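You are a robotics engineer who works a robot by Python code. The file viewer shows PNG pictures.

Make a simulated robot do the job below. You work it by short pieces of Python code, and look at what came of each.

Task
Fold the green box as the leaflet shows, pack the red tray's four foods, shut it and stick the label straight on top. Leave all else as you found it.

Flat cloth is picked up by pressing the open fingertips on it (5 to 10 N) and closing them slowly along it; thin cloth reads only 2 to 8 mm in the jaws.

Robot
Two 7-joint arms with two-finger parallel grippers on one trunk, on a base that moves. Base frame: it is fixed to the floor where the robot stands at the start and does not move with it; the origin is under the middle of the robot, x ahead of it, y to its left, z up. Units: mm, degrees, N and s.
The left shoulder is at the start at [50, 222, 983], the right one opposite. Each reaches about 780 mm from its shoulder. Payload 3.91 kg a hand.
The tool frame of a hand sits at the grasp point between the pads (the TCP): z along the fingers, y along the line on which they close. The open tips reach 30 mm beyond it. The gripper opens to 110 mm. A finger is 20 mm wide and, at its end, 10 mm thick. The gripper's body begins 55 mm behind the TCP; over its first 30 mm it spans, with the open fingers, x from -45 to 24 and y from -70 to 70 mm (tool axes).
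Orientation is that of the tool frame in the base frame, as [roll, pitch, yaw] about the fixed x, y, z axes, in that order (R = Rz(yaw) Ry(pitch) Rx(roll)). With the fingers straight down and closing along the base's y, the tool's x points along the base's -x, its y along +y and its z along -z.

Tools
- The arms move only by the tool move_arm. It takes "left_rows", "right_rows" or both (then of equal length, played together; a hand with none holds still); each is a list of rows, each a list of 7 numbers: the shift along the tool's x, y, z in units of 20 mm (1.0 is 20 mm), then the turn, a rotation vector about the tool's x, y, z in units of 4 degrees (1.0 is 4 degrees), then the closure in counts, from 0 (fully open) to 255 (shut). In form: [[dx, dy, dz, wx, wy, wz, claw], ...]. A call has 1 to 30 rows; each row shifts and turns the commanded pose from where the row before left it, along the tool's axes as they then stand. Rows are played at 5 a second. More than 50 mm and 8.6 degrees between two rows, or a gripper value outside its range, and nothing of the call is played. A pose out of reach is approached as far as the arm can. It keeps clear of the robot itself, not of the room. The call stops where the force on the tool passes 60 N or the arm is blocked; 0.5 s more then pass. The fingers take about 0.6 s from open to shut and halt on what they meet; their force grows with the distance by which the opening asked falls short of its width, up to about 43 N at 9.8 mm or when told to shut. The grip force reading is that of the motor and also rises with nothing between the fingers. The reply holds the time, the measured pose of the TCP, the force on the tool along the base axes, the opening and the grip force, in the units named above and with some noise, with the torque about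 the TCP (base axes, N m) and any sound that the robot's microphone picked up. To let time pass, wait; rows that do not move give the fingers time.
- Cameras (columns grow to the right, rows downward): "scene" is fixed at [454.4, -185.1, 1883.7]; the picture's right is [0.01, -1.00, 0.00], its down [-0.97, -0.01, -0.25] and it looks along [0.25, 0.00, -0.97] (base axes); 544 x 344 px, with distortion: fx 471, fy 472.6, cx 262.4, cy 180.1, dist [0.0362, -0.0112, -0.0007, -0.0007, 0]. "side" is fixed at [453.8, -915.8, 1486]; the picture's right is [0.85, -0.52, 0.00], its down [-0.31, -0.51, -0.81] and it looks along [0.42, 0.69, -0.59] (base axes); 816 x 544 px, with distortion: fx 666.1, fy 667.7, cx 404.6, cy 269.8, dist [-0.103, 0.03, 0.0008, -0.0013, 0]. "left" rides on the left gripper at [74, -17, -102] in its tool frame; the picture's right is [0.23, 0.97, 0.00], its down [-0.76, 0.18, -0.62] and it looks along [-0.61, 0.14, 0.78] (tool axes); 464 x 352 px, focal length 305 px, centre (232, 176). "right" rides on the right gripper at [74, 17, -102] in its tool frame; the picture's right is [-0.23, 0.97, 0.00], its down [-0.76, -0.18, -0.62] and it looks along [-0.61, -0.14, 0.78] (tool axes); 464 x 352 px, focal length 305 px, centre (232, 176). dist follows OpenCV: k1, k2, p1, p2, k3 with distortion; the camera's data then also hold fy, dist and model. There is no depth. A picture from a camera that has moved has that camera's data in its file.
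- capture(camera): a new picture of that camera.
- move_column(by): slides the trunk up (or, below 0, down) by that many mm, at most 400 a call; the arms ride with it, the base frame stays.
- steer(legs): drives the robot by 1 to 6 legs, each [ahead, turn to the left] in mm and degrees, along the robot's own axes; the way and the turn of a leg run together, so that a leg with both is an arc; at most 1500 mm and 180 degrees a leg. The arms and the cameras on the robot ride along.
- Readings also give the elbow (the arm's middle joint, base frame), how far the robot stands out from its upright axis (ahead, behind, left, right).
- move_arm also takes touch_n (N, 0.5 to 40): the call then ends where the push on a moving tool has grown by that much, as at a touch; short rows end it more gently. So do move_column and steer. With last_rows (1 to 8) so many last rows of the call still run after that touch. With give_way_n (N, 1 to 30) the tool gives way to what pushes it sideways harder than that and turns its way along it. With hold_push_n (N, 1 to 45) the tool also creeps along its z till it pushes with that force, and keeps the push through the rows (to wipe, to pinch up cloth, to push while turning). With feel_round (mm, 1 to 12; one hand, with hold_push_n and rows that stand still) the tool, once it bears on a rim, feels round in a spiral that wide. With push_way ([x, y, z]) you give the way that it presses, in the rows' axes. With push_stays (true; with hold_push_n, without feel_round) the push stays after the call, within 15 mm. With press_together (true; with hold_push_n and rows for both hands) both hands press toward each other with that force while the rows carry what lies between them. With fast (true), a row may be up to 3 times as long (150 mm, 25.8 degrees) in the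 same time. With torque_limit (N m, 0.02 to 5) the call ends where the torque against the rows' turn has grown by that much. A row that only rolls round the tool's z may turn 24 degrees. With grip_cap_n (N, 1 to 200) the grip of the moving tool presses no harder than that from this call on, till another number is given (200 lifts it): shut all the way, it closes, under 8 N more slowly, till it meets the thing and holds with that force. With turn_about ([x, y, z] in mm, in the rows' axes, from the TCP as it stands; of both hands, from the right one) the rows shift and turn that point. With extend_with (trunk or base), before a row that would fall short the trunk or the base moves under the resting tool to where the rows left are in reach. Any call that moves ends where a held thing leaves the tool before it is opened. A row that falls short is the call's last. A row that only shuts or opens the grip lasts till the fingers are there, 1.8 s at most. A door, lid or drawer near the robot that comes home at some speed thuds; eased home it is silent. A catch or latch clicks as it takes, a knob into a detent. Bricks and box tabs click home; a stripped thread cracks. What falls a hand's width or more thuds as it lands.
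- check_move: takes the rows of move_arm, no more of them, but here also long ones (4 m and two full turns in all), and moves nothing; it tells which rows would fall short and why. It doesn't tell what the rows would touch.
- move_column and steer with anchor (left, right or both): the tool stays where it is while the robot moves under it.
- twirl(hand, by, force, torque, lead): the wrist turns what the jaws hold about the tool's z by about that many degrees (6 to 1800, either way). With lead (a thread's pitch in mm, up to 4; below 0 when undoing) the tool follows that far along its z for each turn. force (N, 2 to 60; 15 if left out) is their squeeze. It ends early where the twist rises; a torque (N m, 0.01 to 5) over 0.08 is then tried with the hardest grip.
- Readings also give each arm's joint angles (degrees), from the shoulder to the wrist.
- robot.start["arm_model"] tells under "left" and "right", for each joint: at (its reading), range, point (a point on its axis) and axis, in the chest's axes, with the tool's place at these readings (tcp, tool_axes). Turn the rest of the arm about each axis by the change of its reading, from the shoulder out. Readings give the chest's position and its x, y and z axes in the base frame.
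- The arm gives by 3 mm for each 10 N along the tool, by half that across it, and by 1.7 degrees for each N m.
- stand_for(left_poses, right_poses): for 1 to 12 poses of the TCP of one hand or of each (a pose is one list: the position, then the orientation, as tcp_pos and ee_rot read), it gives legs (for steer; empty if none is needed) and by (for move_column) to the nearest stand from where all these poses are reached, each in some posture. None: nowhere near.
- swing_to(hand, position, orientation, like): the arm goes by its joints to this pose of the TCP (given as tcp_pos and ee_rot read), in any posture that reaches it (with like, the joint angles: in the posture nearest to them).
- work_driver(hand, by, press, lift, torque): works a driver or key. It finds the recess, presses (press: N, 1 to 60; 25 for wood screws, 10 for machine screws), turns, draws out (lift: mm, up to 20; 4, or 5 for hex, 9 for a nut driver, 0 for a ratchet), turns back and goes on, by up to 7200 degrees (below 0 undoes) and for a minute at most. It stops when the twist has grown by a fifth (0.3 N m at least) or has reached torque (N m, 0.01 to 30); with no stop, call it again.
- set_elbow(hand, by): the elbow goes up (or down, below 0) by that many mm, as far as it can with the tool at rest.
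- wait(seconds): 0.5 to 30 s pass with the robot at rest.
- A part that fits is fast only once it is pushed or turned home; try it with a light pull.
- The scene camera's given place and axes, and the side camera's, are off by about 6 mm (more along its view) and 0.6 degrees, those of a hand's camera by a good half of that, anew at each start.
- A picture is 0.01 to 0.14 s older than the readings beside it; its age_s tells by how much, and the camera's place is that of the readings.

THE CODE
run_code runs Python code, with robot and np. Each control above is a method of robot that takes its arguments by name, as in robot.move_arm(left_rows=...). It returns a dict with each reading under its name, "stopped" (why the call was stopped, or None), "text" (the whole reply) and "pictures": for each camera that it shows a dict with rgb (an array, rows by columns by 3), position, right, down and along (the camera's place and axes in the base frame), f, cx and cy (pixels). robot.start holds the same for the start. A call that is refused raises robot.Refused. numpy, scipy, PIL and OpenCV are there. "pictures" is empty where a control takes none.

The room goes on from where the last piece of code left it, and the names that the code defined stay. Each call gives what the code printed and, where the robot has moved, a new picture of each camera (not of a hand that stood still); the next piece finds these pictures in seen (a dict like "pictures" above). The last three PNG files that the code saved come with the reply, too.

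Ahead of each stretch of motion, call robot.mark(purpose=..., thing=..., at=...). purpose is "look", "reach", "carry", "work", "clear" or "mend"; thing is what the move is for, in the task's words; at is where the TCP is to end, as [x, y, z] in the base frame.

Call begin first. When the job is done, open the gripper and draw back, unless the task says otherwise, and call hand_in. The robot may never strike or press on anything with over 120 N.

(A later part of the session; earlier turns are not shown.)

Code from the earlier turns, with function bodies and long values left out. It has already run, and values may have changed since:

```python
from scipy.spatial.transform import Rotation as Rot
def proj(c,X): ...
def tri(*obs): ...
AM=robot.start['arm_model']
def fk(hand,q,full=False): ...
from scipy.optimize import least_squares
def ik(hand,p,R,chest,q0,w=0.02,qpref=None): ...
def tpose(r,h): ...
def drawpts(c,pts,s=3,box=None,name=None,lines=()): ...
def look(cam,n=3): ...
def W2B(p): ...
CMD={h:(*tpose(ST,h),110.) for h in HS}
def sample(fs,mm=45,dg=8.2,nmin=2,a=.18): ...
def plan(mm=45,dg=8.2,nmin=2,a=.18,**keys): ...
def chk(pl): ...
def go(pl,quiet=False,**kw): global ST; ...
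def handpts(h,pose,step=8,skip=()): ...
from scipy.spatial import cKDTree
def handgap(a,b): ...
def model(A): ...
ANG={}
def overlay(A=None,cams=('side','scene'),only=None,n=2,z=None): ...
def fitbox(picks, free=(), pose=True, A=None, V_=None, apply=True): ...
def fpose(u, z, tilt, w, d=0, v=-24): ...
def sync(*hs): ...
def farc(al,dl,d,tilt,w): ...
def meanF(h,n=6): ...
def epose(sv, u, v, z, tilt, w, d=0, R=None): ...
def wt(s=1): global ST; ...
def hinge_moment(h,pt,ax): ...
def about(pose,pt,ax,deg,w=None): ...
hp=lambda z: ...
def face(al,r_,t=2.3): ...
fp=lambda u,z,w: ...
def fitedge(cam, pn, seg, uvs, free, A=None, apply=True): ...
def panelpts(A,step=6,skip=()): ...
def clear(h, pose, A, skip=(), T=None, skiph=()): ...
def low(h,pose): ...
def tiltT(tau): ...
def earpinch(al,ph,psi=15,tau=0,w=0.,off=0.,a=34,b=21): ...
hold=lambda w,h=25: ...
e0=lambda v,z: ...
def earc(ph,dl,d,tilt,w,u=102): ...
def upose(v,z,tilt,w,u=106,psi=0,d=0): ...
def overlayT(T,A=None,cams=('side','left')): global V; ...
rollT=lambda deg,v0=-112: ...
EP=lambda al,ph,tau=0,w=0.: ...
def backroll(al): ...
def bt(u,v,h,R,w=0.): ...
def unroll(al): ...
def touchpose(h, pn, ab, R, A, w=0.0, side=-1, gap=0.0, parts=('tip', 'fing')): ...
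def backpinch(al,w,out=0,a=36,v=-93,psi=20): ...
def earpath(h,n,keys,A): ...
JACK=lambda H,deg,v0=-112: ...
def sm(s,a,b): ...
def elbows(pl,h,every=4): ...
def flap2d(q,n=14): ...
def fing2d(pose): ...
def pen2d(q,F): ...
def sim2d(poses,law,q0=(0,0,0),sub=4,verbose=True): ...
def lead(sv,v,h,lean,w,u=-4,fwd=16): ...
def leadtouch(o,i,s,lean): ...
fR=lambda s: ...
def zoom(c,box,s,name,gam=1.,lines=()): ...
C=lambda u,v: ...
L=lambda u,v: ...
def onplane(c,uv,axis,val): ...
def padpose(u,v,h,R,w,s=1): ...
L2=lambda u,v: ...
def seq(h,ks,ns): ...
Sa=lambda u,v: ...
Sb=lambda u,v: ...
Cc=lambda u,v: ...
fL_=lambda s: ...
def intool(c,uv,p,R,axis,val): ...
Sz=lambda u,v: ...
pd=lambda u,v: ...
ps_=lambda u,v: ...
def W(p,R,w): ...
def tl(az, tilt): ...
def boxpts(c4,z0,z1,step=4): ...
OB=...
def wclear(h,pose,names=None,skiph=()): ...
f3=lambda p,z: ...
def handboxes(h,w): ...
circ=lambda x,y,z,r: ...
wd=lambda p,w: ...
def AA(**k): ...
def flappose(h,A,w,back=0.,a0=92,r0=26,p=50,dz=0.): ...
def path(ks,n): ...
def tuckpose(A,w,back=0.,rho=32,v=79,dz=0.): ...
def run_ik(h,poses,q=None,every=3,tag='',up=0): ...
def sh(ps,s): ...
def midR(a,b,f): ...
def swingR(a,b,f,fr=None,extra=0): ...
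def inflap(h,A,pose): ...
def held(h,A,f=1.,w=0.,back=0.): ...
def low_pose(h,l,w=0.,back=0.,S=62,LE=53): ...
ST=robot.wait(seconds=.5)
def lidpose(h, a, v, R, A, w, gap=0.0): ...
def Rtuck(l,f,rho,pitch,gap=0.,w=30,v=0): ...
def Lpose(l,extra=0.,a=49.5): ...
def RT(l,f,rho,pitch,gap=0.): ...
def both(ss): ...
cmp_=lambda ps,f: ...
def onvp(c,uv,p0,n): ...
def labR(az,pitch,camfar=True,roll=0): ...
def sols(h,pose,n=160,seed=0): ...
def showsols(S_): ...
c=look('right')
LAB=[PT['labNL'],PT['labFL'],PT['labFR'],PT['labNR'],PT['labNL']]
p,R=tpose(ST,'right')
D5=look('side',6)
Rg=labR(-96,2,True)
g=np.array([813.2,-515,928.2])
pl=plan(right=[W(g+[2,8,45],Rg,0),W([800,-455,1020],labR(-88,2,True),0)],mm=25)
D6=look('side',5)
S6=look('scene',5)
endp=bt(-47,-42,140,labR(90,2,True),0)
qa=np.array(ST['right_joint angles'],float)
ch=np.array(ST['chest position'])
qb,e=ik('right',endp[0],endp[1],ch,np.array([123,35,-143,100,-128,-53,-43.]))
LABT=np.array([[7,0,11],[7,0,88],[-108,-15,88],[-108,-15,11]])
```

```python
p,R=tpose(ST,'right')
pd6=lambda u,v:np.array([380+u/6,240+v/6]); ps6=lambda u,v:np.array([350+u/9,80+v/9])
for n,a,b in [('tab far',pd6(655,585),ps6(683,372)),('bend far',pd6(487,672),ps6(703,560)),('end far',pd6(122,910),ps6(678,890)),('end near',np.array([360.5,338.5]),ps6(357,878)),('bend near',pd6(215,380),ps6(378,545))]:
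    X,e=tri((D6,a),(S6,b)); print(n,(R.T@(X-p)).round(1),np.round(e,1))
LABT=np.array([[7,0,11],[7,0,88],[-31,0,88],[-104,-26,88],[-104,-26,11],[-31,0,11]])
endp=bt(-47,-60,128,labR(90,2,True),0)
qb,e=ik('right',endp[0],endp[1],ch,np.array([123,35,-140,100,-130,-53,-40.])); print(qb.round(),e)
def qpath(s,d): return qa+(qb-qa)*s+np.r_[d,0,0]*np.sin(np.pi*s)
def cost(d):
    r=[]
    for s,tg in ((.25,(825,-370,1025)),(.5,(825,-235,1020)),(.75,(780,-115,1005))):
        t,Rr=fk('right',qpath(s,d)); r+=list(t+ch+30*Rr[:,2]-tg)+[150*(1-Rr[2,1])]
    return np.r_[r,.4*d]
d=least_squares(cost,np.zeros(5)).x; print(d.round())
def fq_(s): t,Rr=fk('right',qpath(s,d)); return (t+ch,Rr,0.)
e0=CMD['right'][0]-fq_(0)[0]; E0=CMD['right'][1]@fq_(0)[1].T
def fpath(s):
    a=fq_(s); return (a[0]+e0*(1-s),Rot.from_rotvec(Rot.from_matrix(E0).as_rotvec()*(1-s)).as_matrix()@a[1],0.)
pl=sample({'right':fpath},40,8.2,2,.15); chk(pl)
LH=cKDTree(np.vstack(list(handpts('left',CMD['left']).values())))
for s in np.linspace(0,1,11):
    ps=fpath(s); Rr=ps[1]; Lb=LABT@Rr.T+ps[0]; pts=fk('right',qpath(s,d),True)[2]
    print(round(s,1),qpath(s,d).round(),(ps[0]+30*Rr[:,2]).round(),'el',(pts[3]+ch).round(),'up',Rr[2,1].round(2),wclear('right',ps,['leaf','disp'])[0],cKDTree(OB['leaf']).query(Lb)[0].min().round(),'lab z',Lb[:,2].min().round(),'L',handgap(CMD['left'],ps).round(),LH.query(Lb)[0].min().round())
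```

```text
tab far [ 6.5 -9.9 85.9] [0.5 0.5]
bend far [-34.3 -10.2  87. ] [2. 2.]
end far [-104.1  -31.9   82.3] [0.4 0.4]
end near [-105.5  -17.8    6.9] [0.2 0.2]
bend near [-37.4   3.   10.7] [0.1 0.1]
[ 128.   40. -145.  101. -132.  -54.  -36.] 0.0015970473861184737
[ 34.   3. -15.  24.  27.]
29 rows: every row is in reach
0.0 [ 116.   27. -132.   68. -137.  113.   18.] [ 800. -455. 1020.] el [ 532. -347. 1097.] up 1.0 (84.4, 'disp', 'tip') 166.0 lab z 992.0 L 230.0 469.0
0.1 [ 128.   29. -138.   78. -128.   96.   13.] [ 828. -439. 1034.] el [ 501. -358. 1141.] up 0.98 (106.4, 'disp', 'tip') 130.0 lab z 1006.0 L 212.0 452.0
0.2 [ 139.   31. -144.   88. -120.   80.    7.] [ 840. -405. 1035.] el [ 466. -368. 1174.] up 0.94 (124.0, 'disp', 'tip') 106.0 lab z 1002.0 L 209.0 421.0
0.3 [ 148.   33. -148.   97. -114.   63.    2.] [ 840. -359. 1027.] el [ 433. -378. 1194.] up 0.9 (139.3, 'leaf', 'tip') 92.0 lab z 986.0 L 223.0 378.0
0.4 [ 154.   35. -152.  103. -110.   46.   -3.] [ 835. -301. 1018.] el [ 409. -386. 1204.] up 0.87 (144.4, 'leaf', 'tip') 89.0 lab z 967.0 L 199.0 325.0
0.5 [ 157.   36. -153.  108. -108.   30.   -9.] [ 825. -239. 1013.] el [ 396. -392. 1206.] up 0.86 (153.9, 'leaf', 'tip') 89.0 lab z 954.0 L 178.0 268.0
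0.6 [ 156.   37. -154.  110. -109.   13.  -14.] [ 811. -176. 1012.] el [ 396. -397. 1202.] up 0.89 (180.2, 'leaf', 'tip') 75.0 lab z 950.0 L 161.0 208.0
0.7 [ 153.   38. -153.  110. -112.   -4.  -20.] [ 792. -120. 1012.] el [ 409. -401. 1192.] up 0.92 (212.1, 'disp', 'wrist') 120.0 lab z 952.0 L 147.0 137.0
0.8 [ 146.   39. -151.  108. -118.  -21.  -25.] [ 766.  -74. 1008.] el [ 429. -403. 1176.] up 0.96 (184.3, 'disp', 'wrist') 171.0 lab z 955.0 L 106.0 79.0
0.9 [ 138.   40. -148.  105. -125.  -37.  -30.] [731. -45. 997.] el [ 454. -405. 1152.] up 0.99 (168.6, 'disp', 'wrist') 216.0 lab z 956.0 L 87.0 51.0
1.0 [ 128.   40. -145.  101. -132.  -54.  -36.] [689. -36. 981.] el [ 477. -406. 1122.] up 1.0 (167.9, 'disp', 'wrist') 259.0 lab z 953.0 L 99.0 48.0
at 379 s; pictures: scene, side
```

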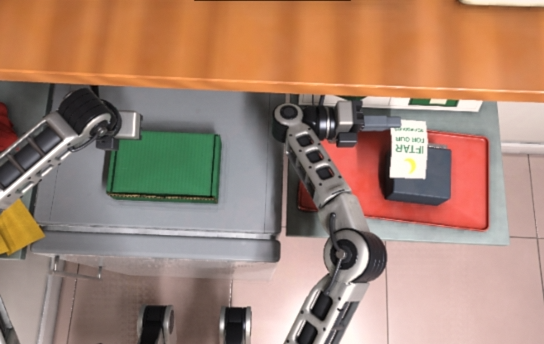

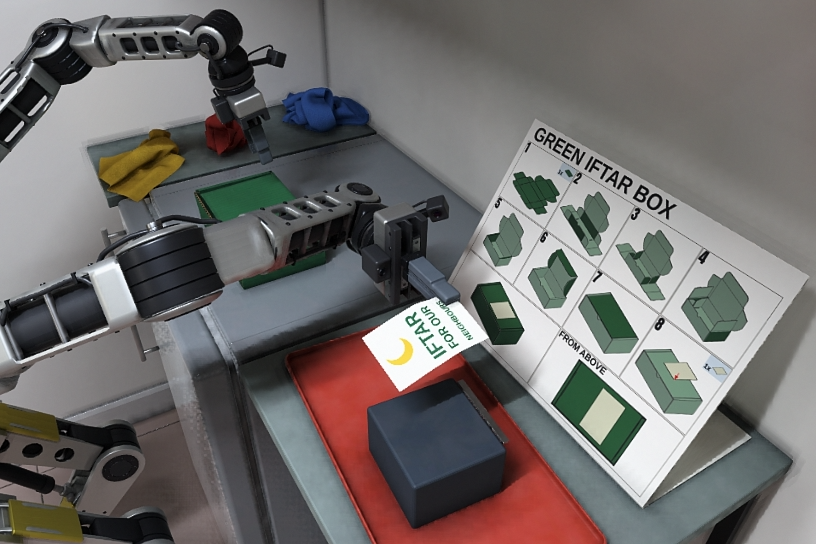

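```python
endp=bt(-47,-62,135,labR(90,-2,True),0)
qb,e=ik('right',endp[0],endp[1],ch,np.array([120,42,-136,100,-135,-50,-35.]),w=.2); print(qb.round(),e)
qb,e=ik('right',endp[0],endp[1],ch,qb)
d=least_squares(cost,np.array([0,0,1.,0,0]),bounds=([-40,-40,-2,-40,-10],[40,40,40,40,40])).x; print(d.round())
pl=sample({'right':fpath},40,8.2,2,.15); chk(pl); n=len(pl['right'])
for s in np.linspace(0,1,6):
    ps=fpath(s); Rr=ps[1]; Lb=LABT@Rr.T+ps[0]; pts=fk('right',qpath(s,d),True)[2]
    print(round(s,1),qpath(s,d).round(),(ps[0]+30*Rr[:,2]).round(),'el',(pts[3]+ch).round(),'up',Rr[2,1].round(2),wclear('right',ps,['leaf','disp'])[0],cKDTree(OB['leaf']).query(Lb)[0].min().round(),'lab z',Lb[:,2].min().round(),'L',handgap(CMD['left'],ps).round(),LH.query(Lb)[0].min().round())
run_ik('right',pl['right'],every=4);
```

```text
[ 122.   45. -137.  101. -136.  -52.  -34.] 0.06169113882445347
[24. 17. -2. 26.  7.]
31 rows: every row is in reach
0.0 [ 116.   27. -132.   68. -137.  113.   18.] [ 800. -455. 1020.] el [ 532. -347. 1097.] up 1.0 (84.4, 'disp', 'tip') 166.0 lab z 992.0 L 230.0 469.0
0.2 [ 132.   41. -134.   90. -133.   80.    8.] [ 851. -426. 1014.] el [ 468. -407. 1133.] up 0.95 (102.6, 'disp', 'tip') 84.0 lab z 975.0 L 237.0 445.0
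0.4 [ 141.   51. -136.  106. -131.   47.   -3.] [ 853. -299. 1015.] el [ 419. -444. 1135.] up 0.93 (126.7, 'leaf', 'tip') 71.0 lab z 961.0 L 215.0 328.0
0.6 [ 143.   54. -137.  112. -130.   14.  -13.] [ 809. -164. 1023.] el [ 408. -456. 1127.] up 0.95 (190.4, 'leaf', 'tip') 79.0 lab z 969.0 L 180.0 182.0
0.8 [ 135.   51. -137.  110. -133.  -19.  -24.] [ 751.  -76. 1016.] el [ 432. -447. 1117.] up 0.99 (161.6, 'disp', 'wrist') 183.0 lab z 974.0 L 105.0 72.0
1.0 [ 122.   45. -137.  101. -136.  -52.  -34.] [689. -38. 988.] el [ 477. -423. 1095.] up 1.0 (167.6, 'disp', 'wrist') 261.0 lab z 961.0 L 97.0 44.0
 right 0 el [ 533. -346. 1096.] wr [ 791. -236. 1029.] [ 116.   27. -132.   67. -137.  112.   18.] 0.0
 right 4 el [ 503. -383. 1111.] wr [ 755. -254. 1059.] [ 122.   35. -130.   79. -137.   98.   11.] 0.0
 right 8 el [ 458. -431. 1112.] wr [ 696. -269. 1088.] [ 128.   47. -125.   94. -136.   75.    1.] 0.0
 right 12 el [ 428. -459. 1099.] wr [ 649. -274. 1096.] [ 131.   56. -121.  106. -132.   52.  -10.] 0.0
 right 16 el [ 417. -470. 1089.] wr [ 628. -272. 1087.] [ 131.   59. -120.  112. -125.   28.  -24.] 0.0
 right 20 el [ 416. -448. 1131.] wr [ 633. -270. 1065.] [ 142.   52. -140.  112. -115.   -6.  -33.] 0.0
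 right 24 el [ 444. -430. 1130.] wr [ 658. -265. 1027.] [ 136.   46. -143.  107. -126.  -32.  -32.] 0.0
 right 28 el [ 474. -418. 1108.] wr [ 682. -259.  986.] [ 126.   43. -141.  102. -132.  -52.  -36.] 0.0
 right 30 el [ 478. -416. 1105.] wr [ 685. -258.  980.] [ 125.   43. -140.  101. -133.  -54.  -36.] 0.0
at 379 s; pictures: scene, side
```

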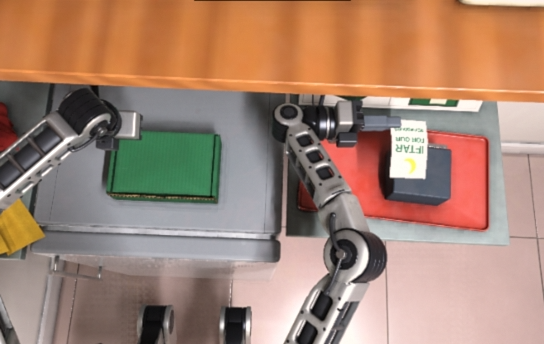

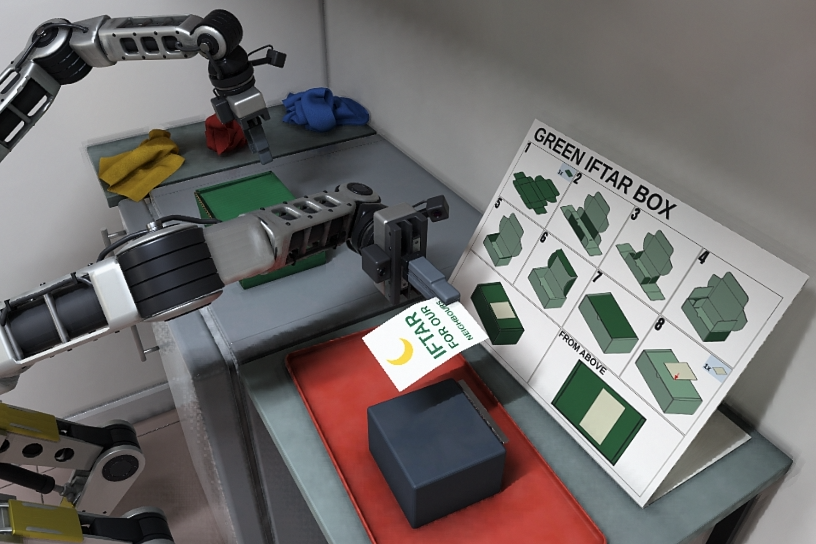

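```python
go({'right':pl['right'][:22]}); print(ST['right_elbow'])
q=ST['right_joint angles']
if not ST['stopped'] and q[5]<0 and ST['right_elbow'][2]>1020:
    go({'right':pl['right'][22:]}); print(ST['right_elbow'])
V=overlay(cams=('side','scene','left'),only=('lid',))
```

```text
err right [-1.6 -0.5 -0.4] 0.4
t 383.6 stopped: None
  right [ 747.4 -118.3 1024.6] [ 99.8  -6.  142.4] F [0.3 0.  0.8] M [ 0.01 -0.02  0.04] w 0.0 g 33.7 q [ 110.   61. -100.  111.  -62.   14. -101.]
  chest [233.3, -0.7, 985.4] ["right joints allow a turn about the tool's z of: [360.0, -80.0]", 'stops so far: 1']
[432.2, -471.9, 1039.0]
at 384 s; pictures: scene, right, side, side.png, scene.png, left.png
```

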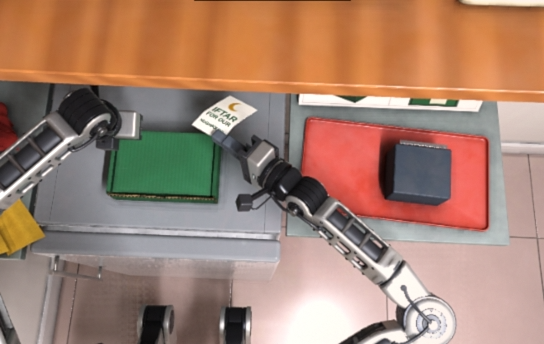

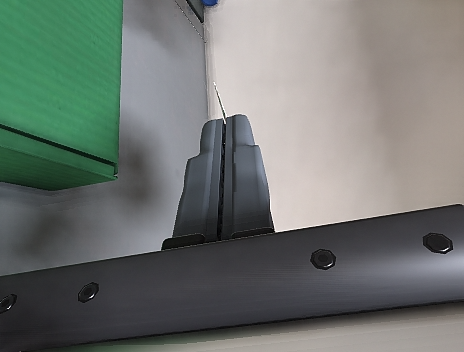

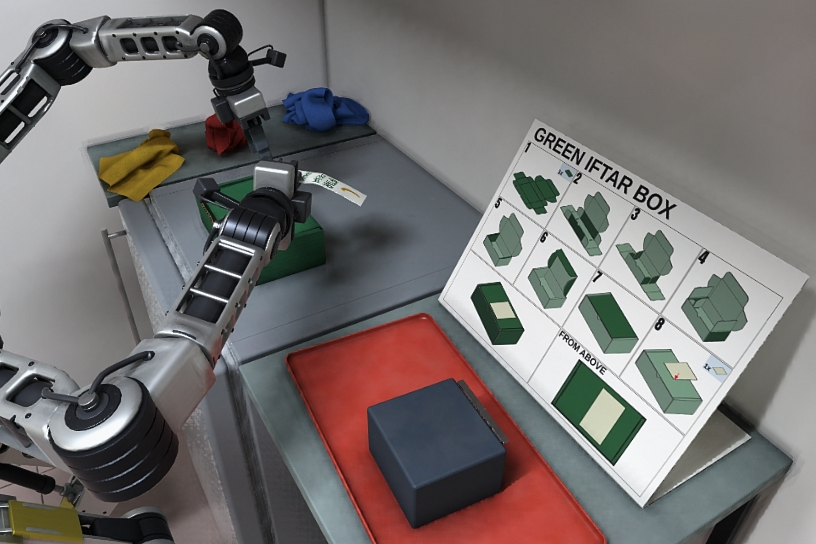

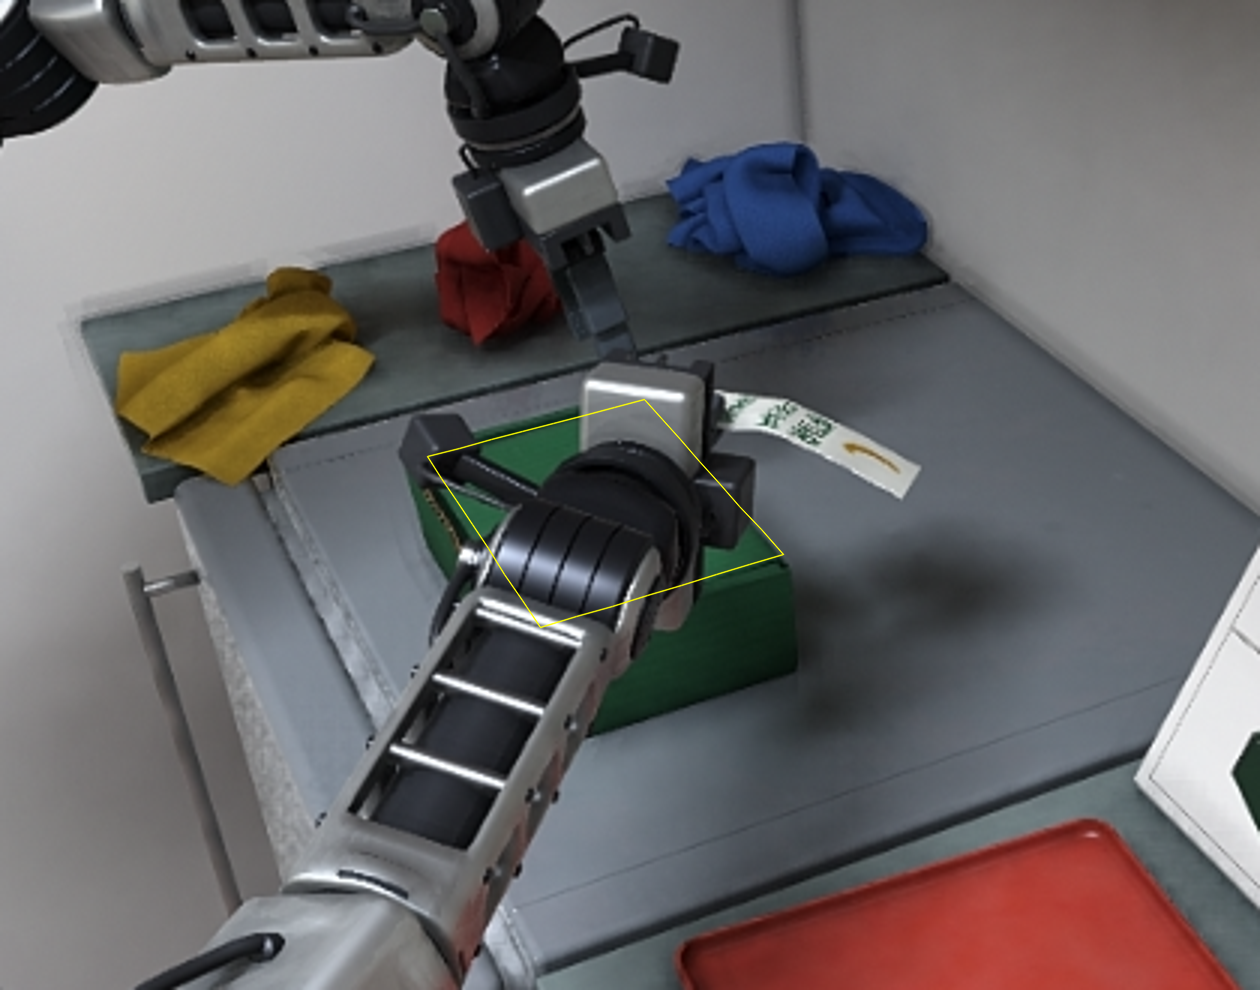

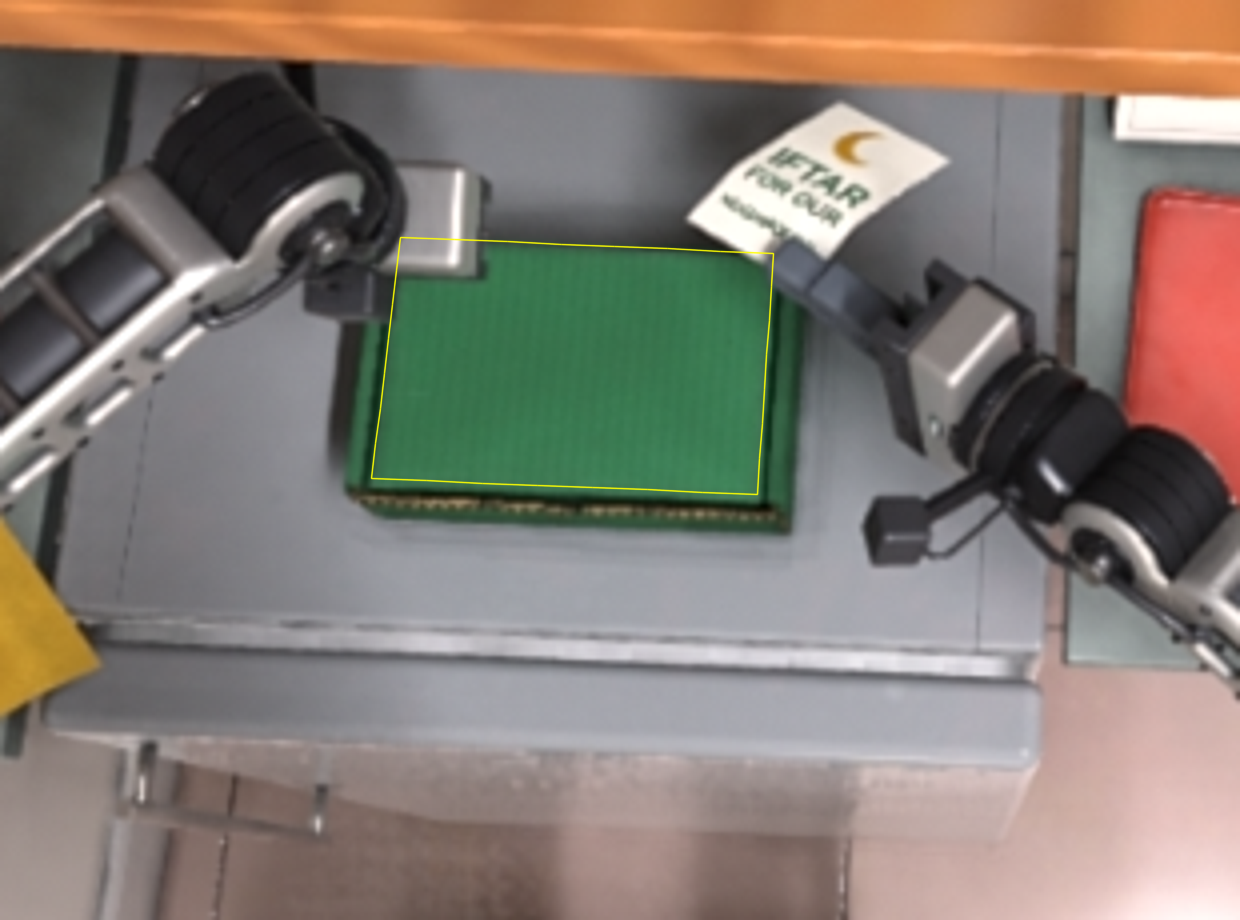

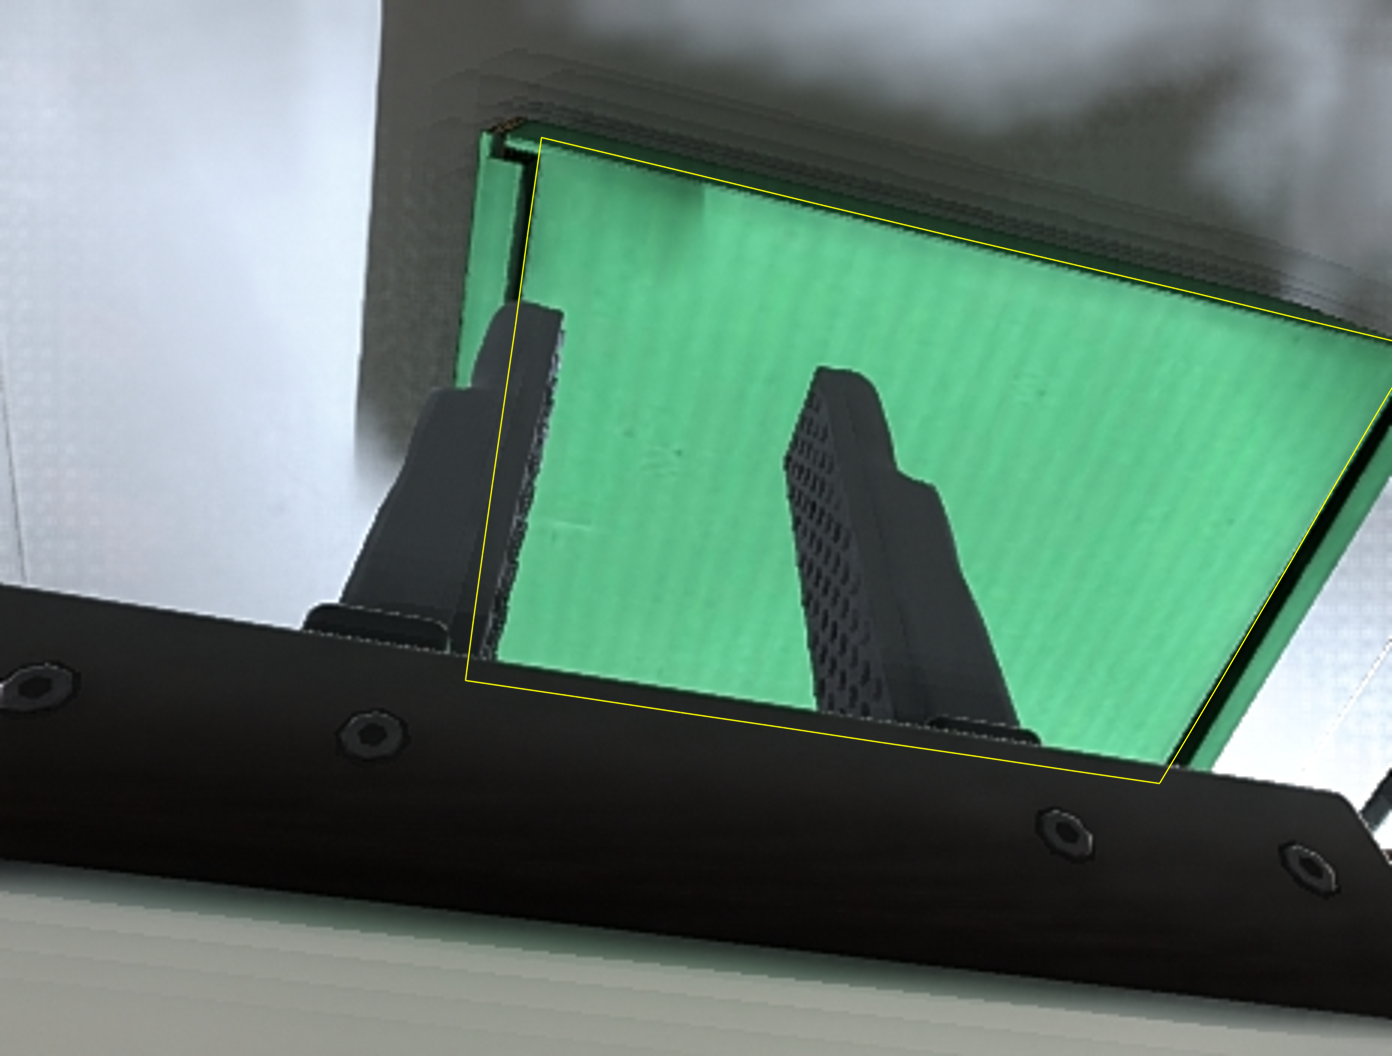

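```python
cs={k:look(k,3) for k in ('side','scene','right','left')}
from PIL import Image
Image.fromarray(np.clip(cs['side']['rgb'],0,255).astype(np.uint8)).resize((1632,1088),Image.LANCZOS).save('side.png')
Image.fromarray(np.clip(cs['scene']['rgb'],0,255).astype(np.uint8)).resize((1632,1032),Image.LANCZOS).save('scene.png')
a=np.hstack([np.clip(cs[k]['rgb'],0,255).astype(np.uint8) for k in ('left','right')])
Image.fromarray(a).resize((a.shape[1]*2,a.shape[0]*2),Image.LANCZOS).save('hands.png')
```

```text
at 384 s; pictures: side.png, scene.png, hands.png
```

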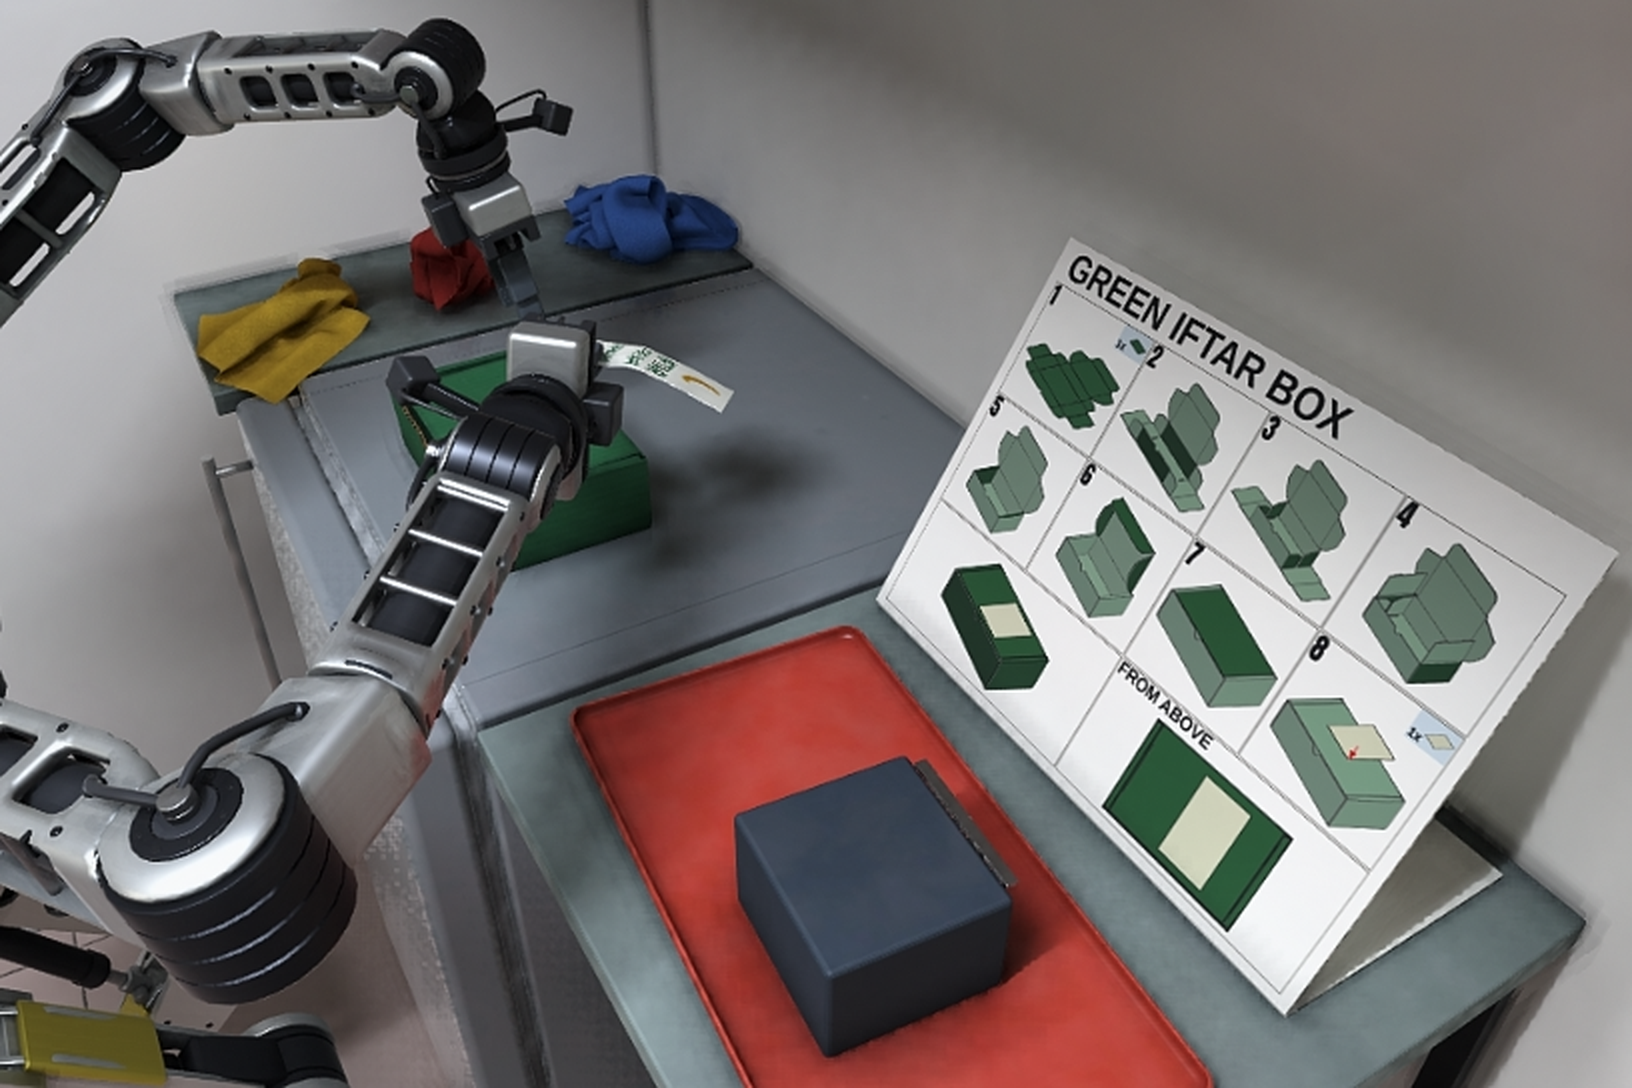

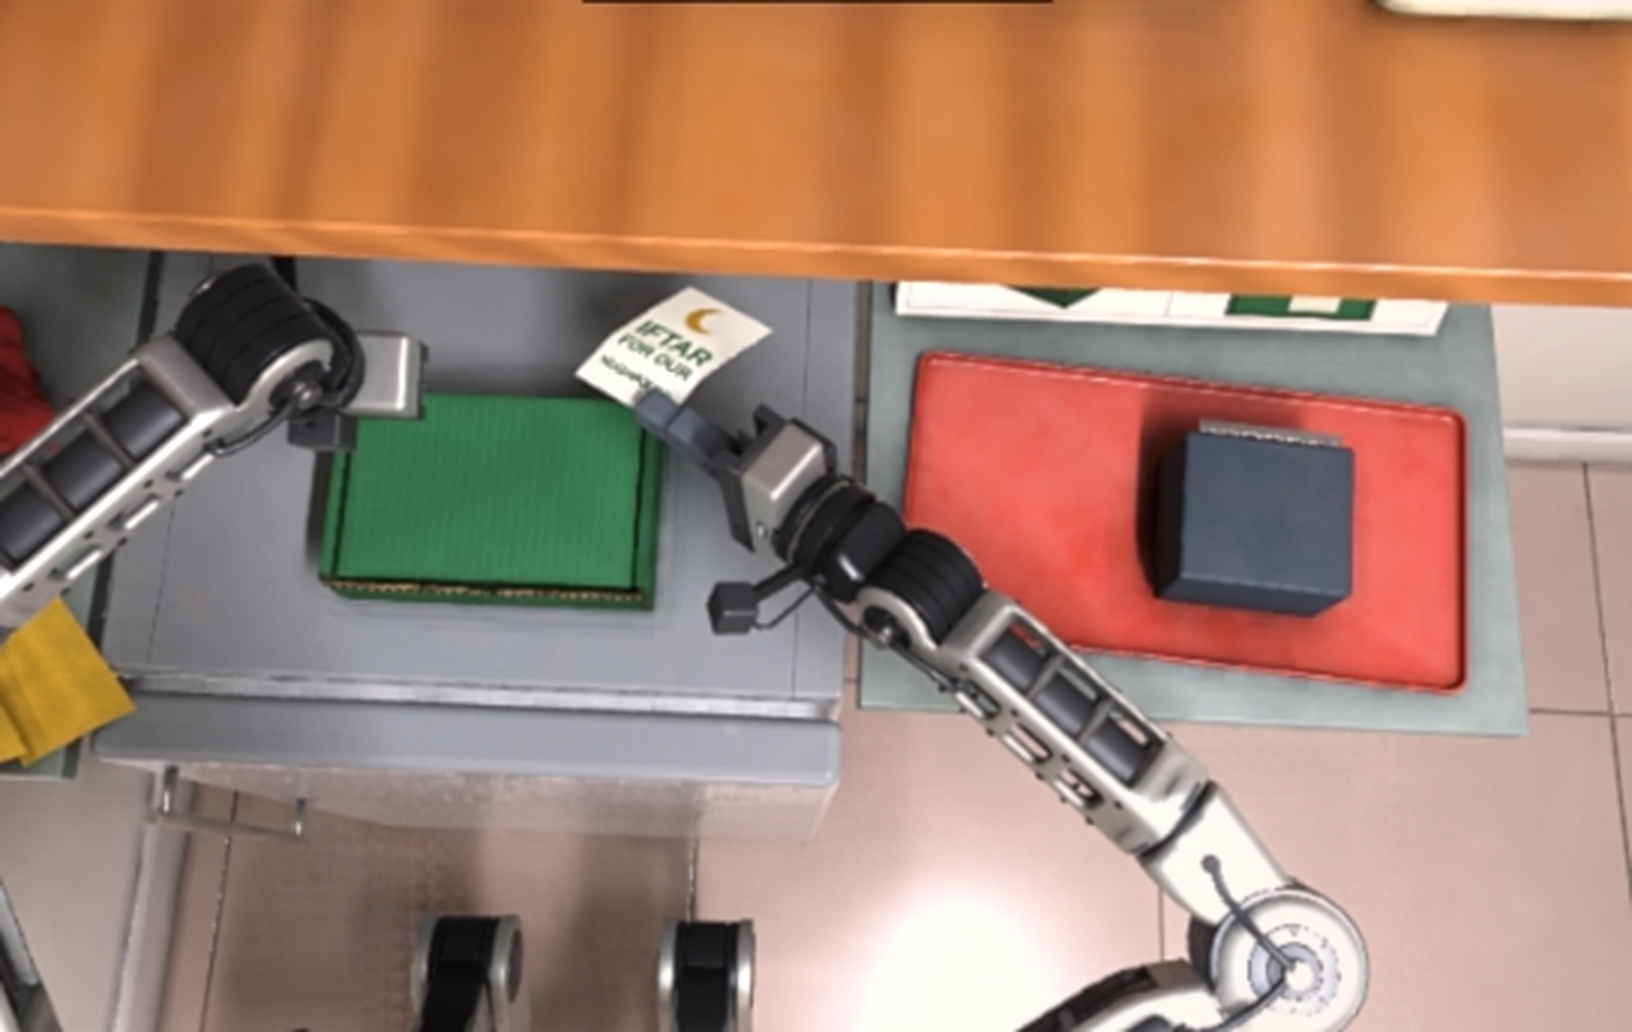

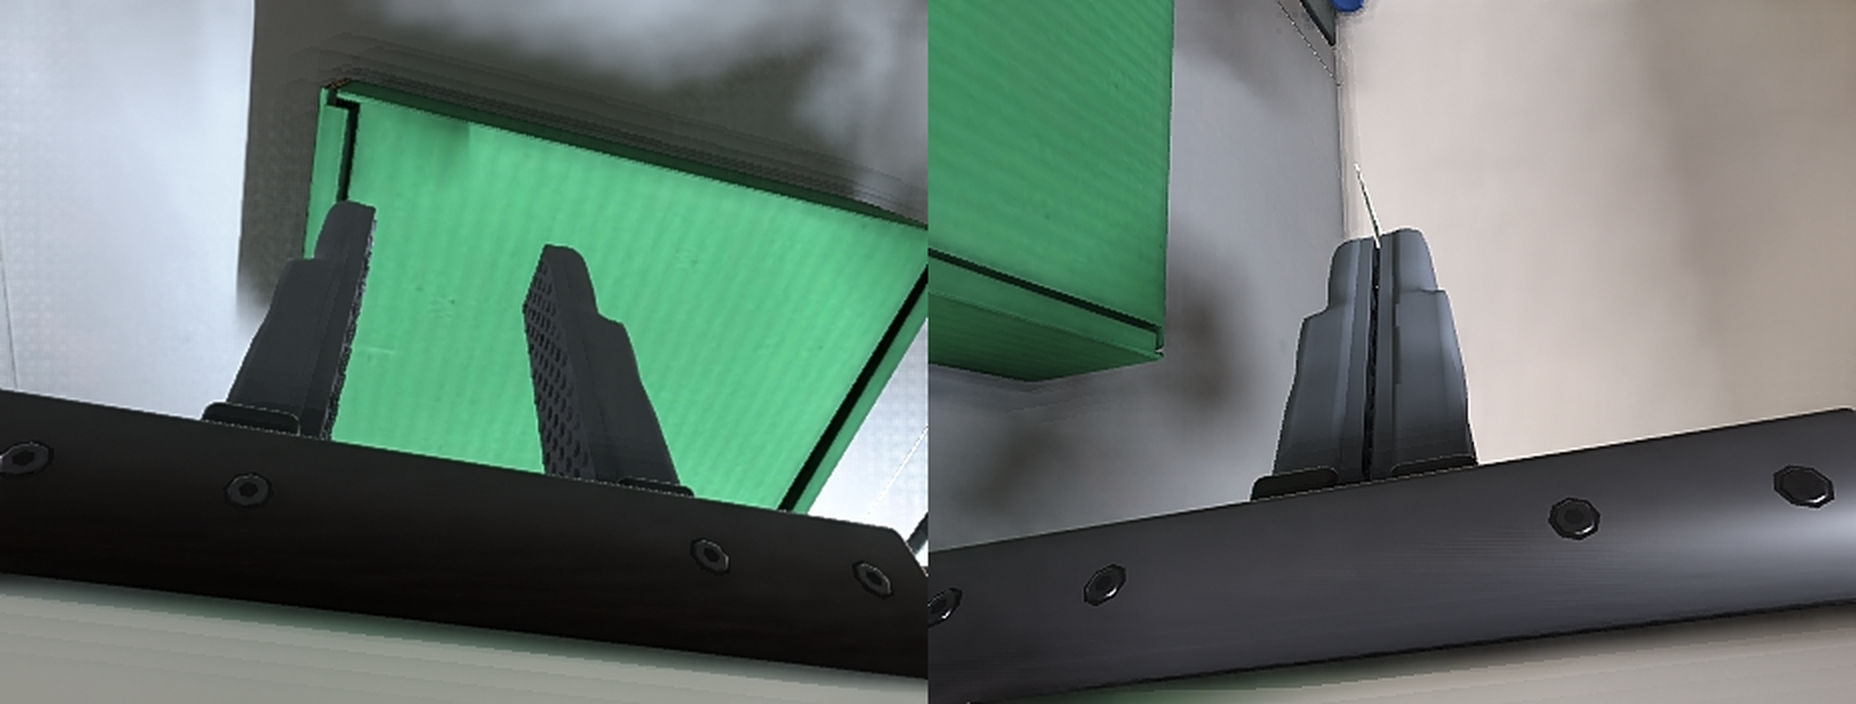

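```python
print(np.array(AM['right']['range']))
print(ST['right_joint angles'], ST["right joints allow a turn about the tool's z of"])
rest={'right':pl['right'][22:]}
chk(rest)
q=run_ik('right',rest['right'],every=1)
place=bt(-50,-40,88,labR(89,-5,True),0)
q=run_ik('right',path([rest['right'][-1],place],4),q=q,every=1)
S_=sols('right',place); showsols(S_)
S0=sols('right',CMD['right']); print('now'); showsols(S0)
```

```text
[[ -66.  170.]
 [ -23.  147.]
 [-147.  147.]
 [   2.  144.]
 [-164.  164.]
 [-115.  115.]
 [-172.  172.]]
[110.0, 61.3, -100.2, 111.3, -61.9, 13.7, -100.7] [360.0, -80.0]
9 rows: every row is in reach
 right 0 el [ 445. -473. 1009.] wr [ 644. -268. 1048.] [  98.   61.  -88.  110.  -52.   18. -116.] 0.0
 right 1 el [ 452. -469.  987.] wr [ 650. -266. 1038.] [  89.   59.  -79.  109.  -44.   22. -128.] 0.0
 right 2 el [ 458. -464.  968.] wr [ 658. -265. 1027.] [  82.   58.  -72.  107.  -38.   27. -137.] 0.0
 right 3 el [ 463. -459.  951.] wr [ 665. -263. 1016.] [  77.   56.  -67.  106.  -34.   31. -145.] 0.0
 right 4 el [ 467. -453.  936.] wr [ 672. -261. 1003.] [  72.   54.  -64.  104.  -30.   36. -152.] 0.0
 right 5 el [ 470. -448.  926.] wr [ 678. -260.  993.] [  69.   52.  -61.  103.  -27.   40. -157.] 0.0
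 right 6 el [ 471. -445.  919.] wr [ 682. -259.  986.] [  68.   51.  -60.  102.  -26.   43. -159.] 0.0
 right 7 el [ 472. -442.  914.] wr [ 684. -258.  981.] [  67.   51.  -59.  101.  -25.   45. -161.] 0.0
 right 8 el [ 473. -442.  913.] wr [ 685. -258.  980.] [  66.   51.  -59.  101.  -24.   45. -162.] 0.0
 right 0 el [ 472. -439.  905.] wr [ 683. -252.  965.] [  64.   50.  -59.  102.  -24.   44. -164.] 0.0
 right 1 el [ 471. -437.  896.] wr [ 681. -246.  951.] [  62.   49.  -59.  102.  -24.   43. -166.] 0.0
 right 2 el [ 471. -433.  887.] wr [ 680. -241.  936.] [  59.   48.  -59.  102.  -24.   42. -168.] 0.0
 right 3 el [ 470. -430.  878.] wr [ 678. -235.  921.] [  57.   47.  -58.  102.  -24.   41. -170.] 0.0
   [ 74.  51. -81. 102.  -0.  38. 171.] elbow [ 478. -443.  933.]
   [ 86.  51. -97. 102.  15.  40. 159.] elbow [ 484. -443.  970.]
   [  98.   49. -113.  102.   30.   43.  147.] elbow [ 490. -437. 1007.]
   [ 110.   44. -129.  102.   45.   49.  137.] elbow [ 498. -420. 1049.]
   [ 118.   38. -143.  102.   57.   56.  129.] elbow [ 504. -396. 1086.]
   [  88.   51.  -99.  102. -163.  -40.  -23.] elbow [ 485. -443.  974.]
   [  99.   49. -114.  102. -149.  -43.  -33.] elbow [ 491. -436. 1010.]
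   [ 109.   45. -128.  102. -136.  -48.  -42.] elbow [ 497. -422. 1045.]
   [ 117.   39. -141.  102. -125.  -55.  -50.] elbow [ 503. -400. 1081.]
now
   [ 76.  58. -58. 111. -85.  31. -89.] elbow [ 454. -466.  954.]
   [ 90.  61. -76. 111. -78.  23. -91.] elbow [ 445. -473.  991.]
   [ 111.   61. -102.  111.  -59.   13. -104.] elbow [ 436. -474. 1039.]
   [ 125.   58. -119.  111.  -23.    8. -135.] elbow [ 429. -467. 1074.]
   [ 136.   54. -133.  111.   36.    9.  170.] elbow [ 424. -455. 1109.]
   [ 144.   48. -146.  111.   67.   16.  145.] elbow [ 419. -435. 1145.]
   [ 69.  55. -49. 111.  91. -36.  92.] elbow [ 459. -458.  931.]
   [ 81.  59. -65. 111.  97. -28.  91.] elbow [ 451. -469.  967.]
   [ 96.  61. -83. 111. 106. -20.  87.] elbow [ 443. -474. 1003.]
   [ 114.   61. -105.  111.  126.  -12.   72.] elbow [ 434. -473. 1047.]
   [ 132.   56. -128.  111. -163.   -8.    8.] elbow [ 426. -460. 1097.]
   [ 143.   49. -144.  111. -118.  -14.  -32.] elbow [ 420. -440. 1138.]
at 384 s; pictures: scene, side
```

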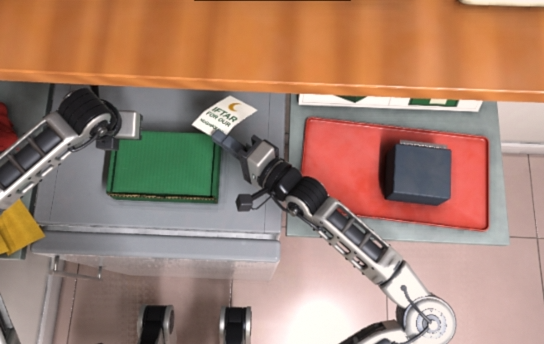

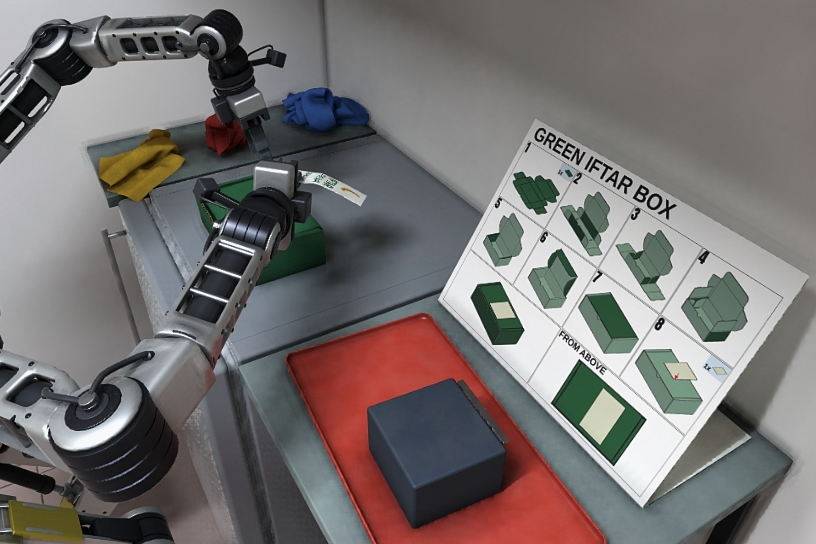

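```python
ch=np.array(ST['chest position']); q0=np.array(ST['right_joint angles'],float)
LABT=np.array([[7,0,11],[7,-10,87],[-35,-10,86],[-105,-32,82],[-105,-18,7],[-35,0,10]],float)
tgt=bt(-49,-48,128,labR(89,-2,True),0)
for qs in ([111,45,-126,100,-148,-44,-29],[118,45,-133,101,-138,-50,-35]):
    q1,e=ik('right',tgt[0],tgt[1],ch,np.array(qs,float)); print(q1.round(),e)
    for s in np.linspace(0,1,9):
        t,R,pts,_=fk('right',q0+(q1-q0)*s,True); P=(t+ch,R,0.)
        L=W2B(LABT@R.T+P[0])
        print(round(s,2),P[0].round(),'z',R[:,2].round(2),'y',R[:,1].round(2),'lab hmin',L[:,2].min().round(),'vmax',L[:,1].max().round(),'el',(pts[3]+ch).round(),clear('right',P,ANG)[:1],round(handgap(CMD['left'],P)))
zoom(cs['side'],(280,150,390,225),10,'a.png'); zoom(cs['scene'],(180,85,270,150),12,'b.png');
```

```text
[ 113.   49. -123.  103. -145.  -44.  -29.] 0.000885852339919552
0.0 [ 748. -118. 1026.] z [ 0.59  0.79 -0.17] y [0.18 0.07 0.98] lab hmin 118.0 vmax -68.0 el [ 435. -475. 1037.] [(86.4, 'oR', 'wide')] 122
0.12 [ 764. -119. 1029.] z [ 0.64  0.76 -0.1 ] y [0.13 0.02 0.99] lab hmin 128.0 vmax -70.0 el [ 441. -470. 1039.] [(80.7, 'oR', 'wide')] 123
0.25 [ 773. -115. 1034.] z [ 0.65  0.76 -0.02] y [ 0.06 -0.03  1.  ] lab hmin 141.0 vmax -66.0 el [ 447. -465. 1042.] [(75.0, 'sR', 'wide')] 119
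0.38 [ 775. -108. 1037.] z [0.63 0.78 0.06] y [-0.   -0.07  1.  ] lab hmin 153.0 vmax -57.0 el [ 453. -461. 1044.] [(68.4, 'sR', 'wide')] 111
0.5 [ 768.  -97. 1038.] z [0.56 0.82 0.12] y [-0.05 -0.11  0.99] lab hmin 161.0 vmax -43.0 el [ 459. -456. 1047.] [(60.2, 'sR', 'wide')] 100
0.62 [ 755.  -84. 1033.] z [0.47 0.87 0.15] y [-0.08 -0.13  0.99] lab hmin 162.0 vmax -26.0 el [ 465. -451. 1050.] [(49.7, 'sR', 'wide')] 86
0.75 [ 736.  -71. 1022.] z [0.34 0.93 0.15] y [-0.08 -0.13  0.99] lab hmin 153.0 vmax -9.0 el [ 470. -446. 1052.] [(36.4, 'sR', 'wide')] 74
0.88 [ 713.  -60. 1004.] z [0.2  0.97 0.11] y [-0.05 -0.1   0.99] lab hmin 132.0 vmax 4.0 el [ 475. -440. 1055.] [(21.9, 'sR', 'wide')] 74
1.0 [686. -54. 980.] z [0.04 1.   0.03] y [-0.   -0.03  1.  ] lab hmin 98.0 vmax 9.0 el [ 480. -435. 1058.] [(17.5, 'oR', 'wide')] 93
[ 119.   45. -132.  103. -137.  -48.  -35.] 0.0007782666201216567
0.0 [ 748. -118. 1026.] z [ 0.59  0.79 -0.17] y [0.18 0.07 0.98] lab hmin 118.0 vmax -68.0 el [ 435. -475. 1037.] [(86.4, 'oR', 'wide')] 122
0.12 [ 764. -117. 1028.] z [ 0.63  0.77 -0.1 ] y [0.13 0.02 0.99] lab hmin 126.0 vmax -67.0 el [ 442. -469. 1042.] [(78.5, 'oR', 'wide')] 121
0.25 [ 773. -111. 1031.] z [ 0.65  0.76 -0.02] y [ 0.07 -0.02  1.  ] lab hmin 137.0 vmax -62.0 el [ 449. -463. 1047.] [(71.0, 'sR', 'wide')] 115
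0.38 [ 774. -103. 1033.] z [0.62 0.78 0.05] y [ 0.   -0.06  1.  ] lab hmin 148.0 vmax -52.0 el [ 456. -457. 1052.] [(63.1, 'sR', 'wide')] 106
0.5 [ 769.  -92. 1033.] z [0.56 0.82 0.1 ] y [-0.05 -0.1   0.99] lab hmin 156.0 vmax -37.0 el [ 462. -451. 1058.] [(54.4, 'sR', 'wide')] 95
0.62 [ 756.  -79. 1028.] z [0.47 0.87 0.14] y [-0.07 -0.12  0.99] lab hmin 156.0 vmax -21.0 el [ 467. -444. 1064.] [(44.0, 'sR', 'wide')] 82
0.75 [ 737.  -67. 1018.] z [0.35 0.93 0.14] y [-0.07 -0.12  0.99] lab hmin 148.0 vmax -5.0 el [ 473. -438. 1069.] [(31.8, 'sR', 'wide')] 71
0.88 [ 713.  -57. 1002.] z [0.2  0.97 0.1 ] y [-0.05 -0.1   0.99] lab hmin 129.0 vmax 6.0 el [ 477. -431. 1076.] [(19.1, 'sR', 'wide')] 74
1.0 [686. -54. 980.] z [0.04 1.   0.03] y [-0.   -0.03  1.  ] lab hmin 98.0 vmax 9.0 el [ 482. -424. 1082.] [(17.5, 'oR', 'wide')] 93
at 384 s; pictures: a.png, b.png
```

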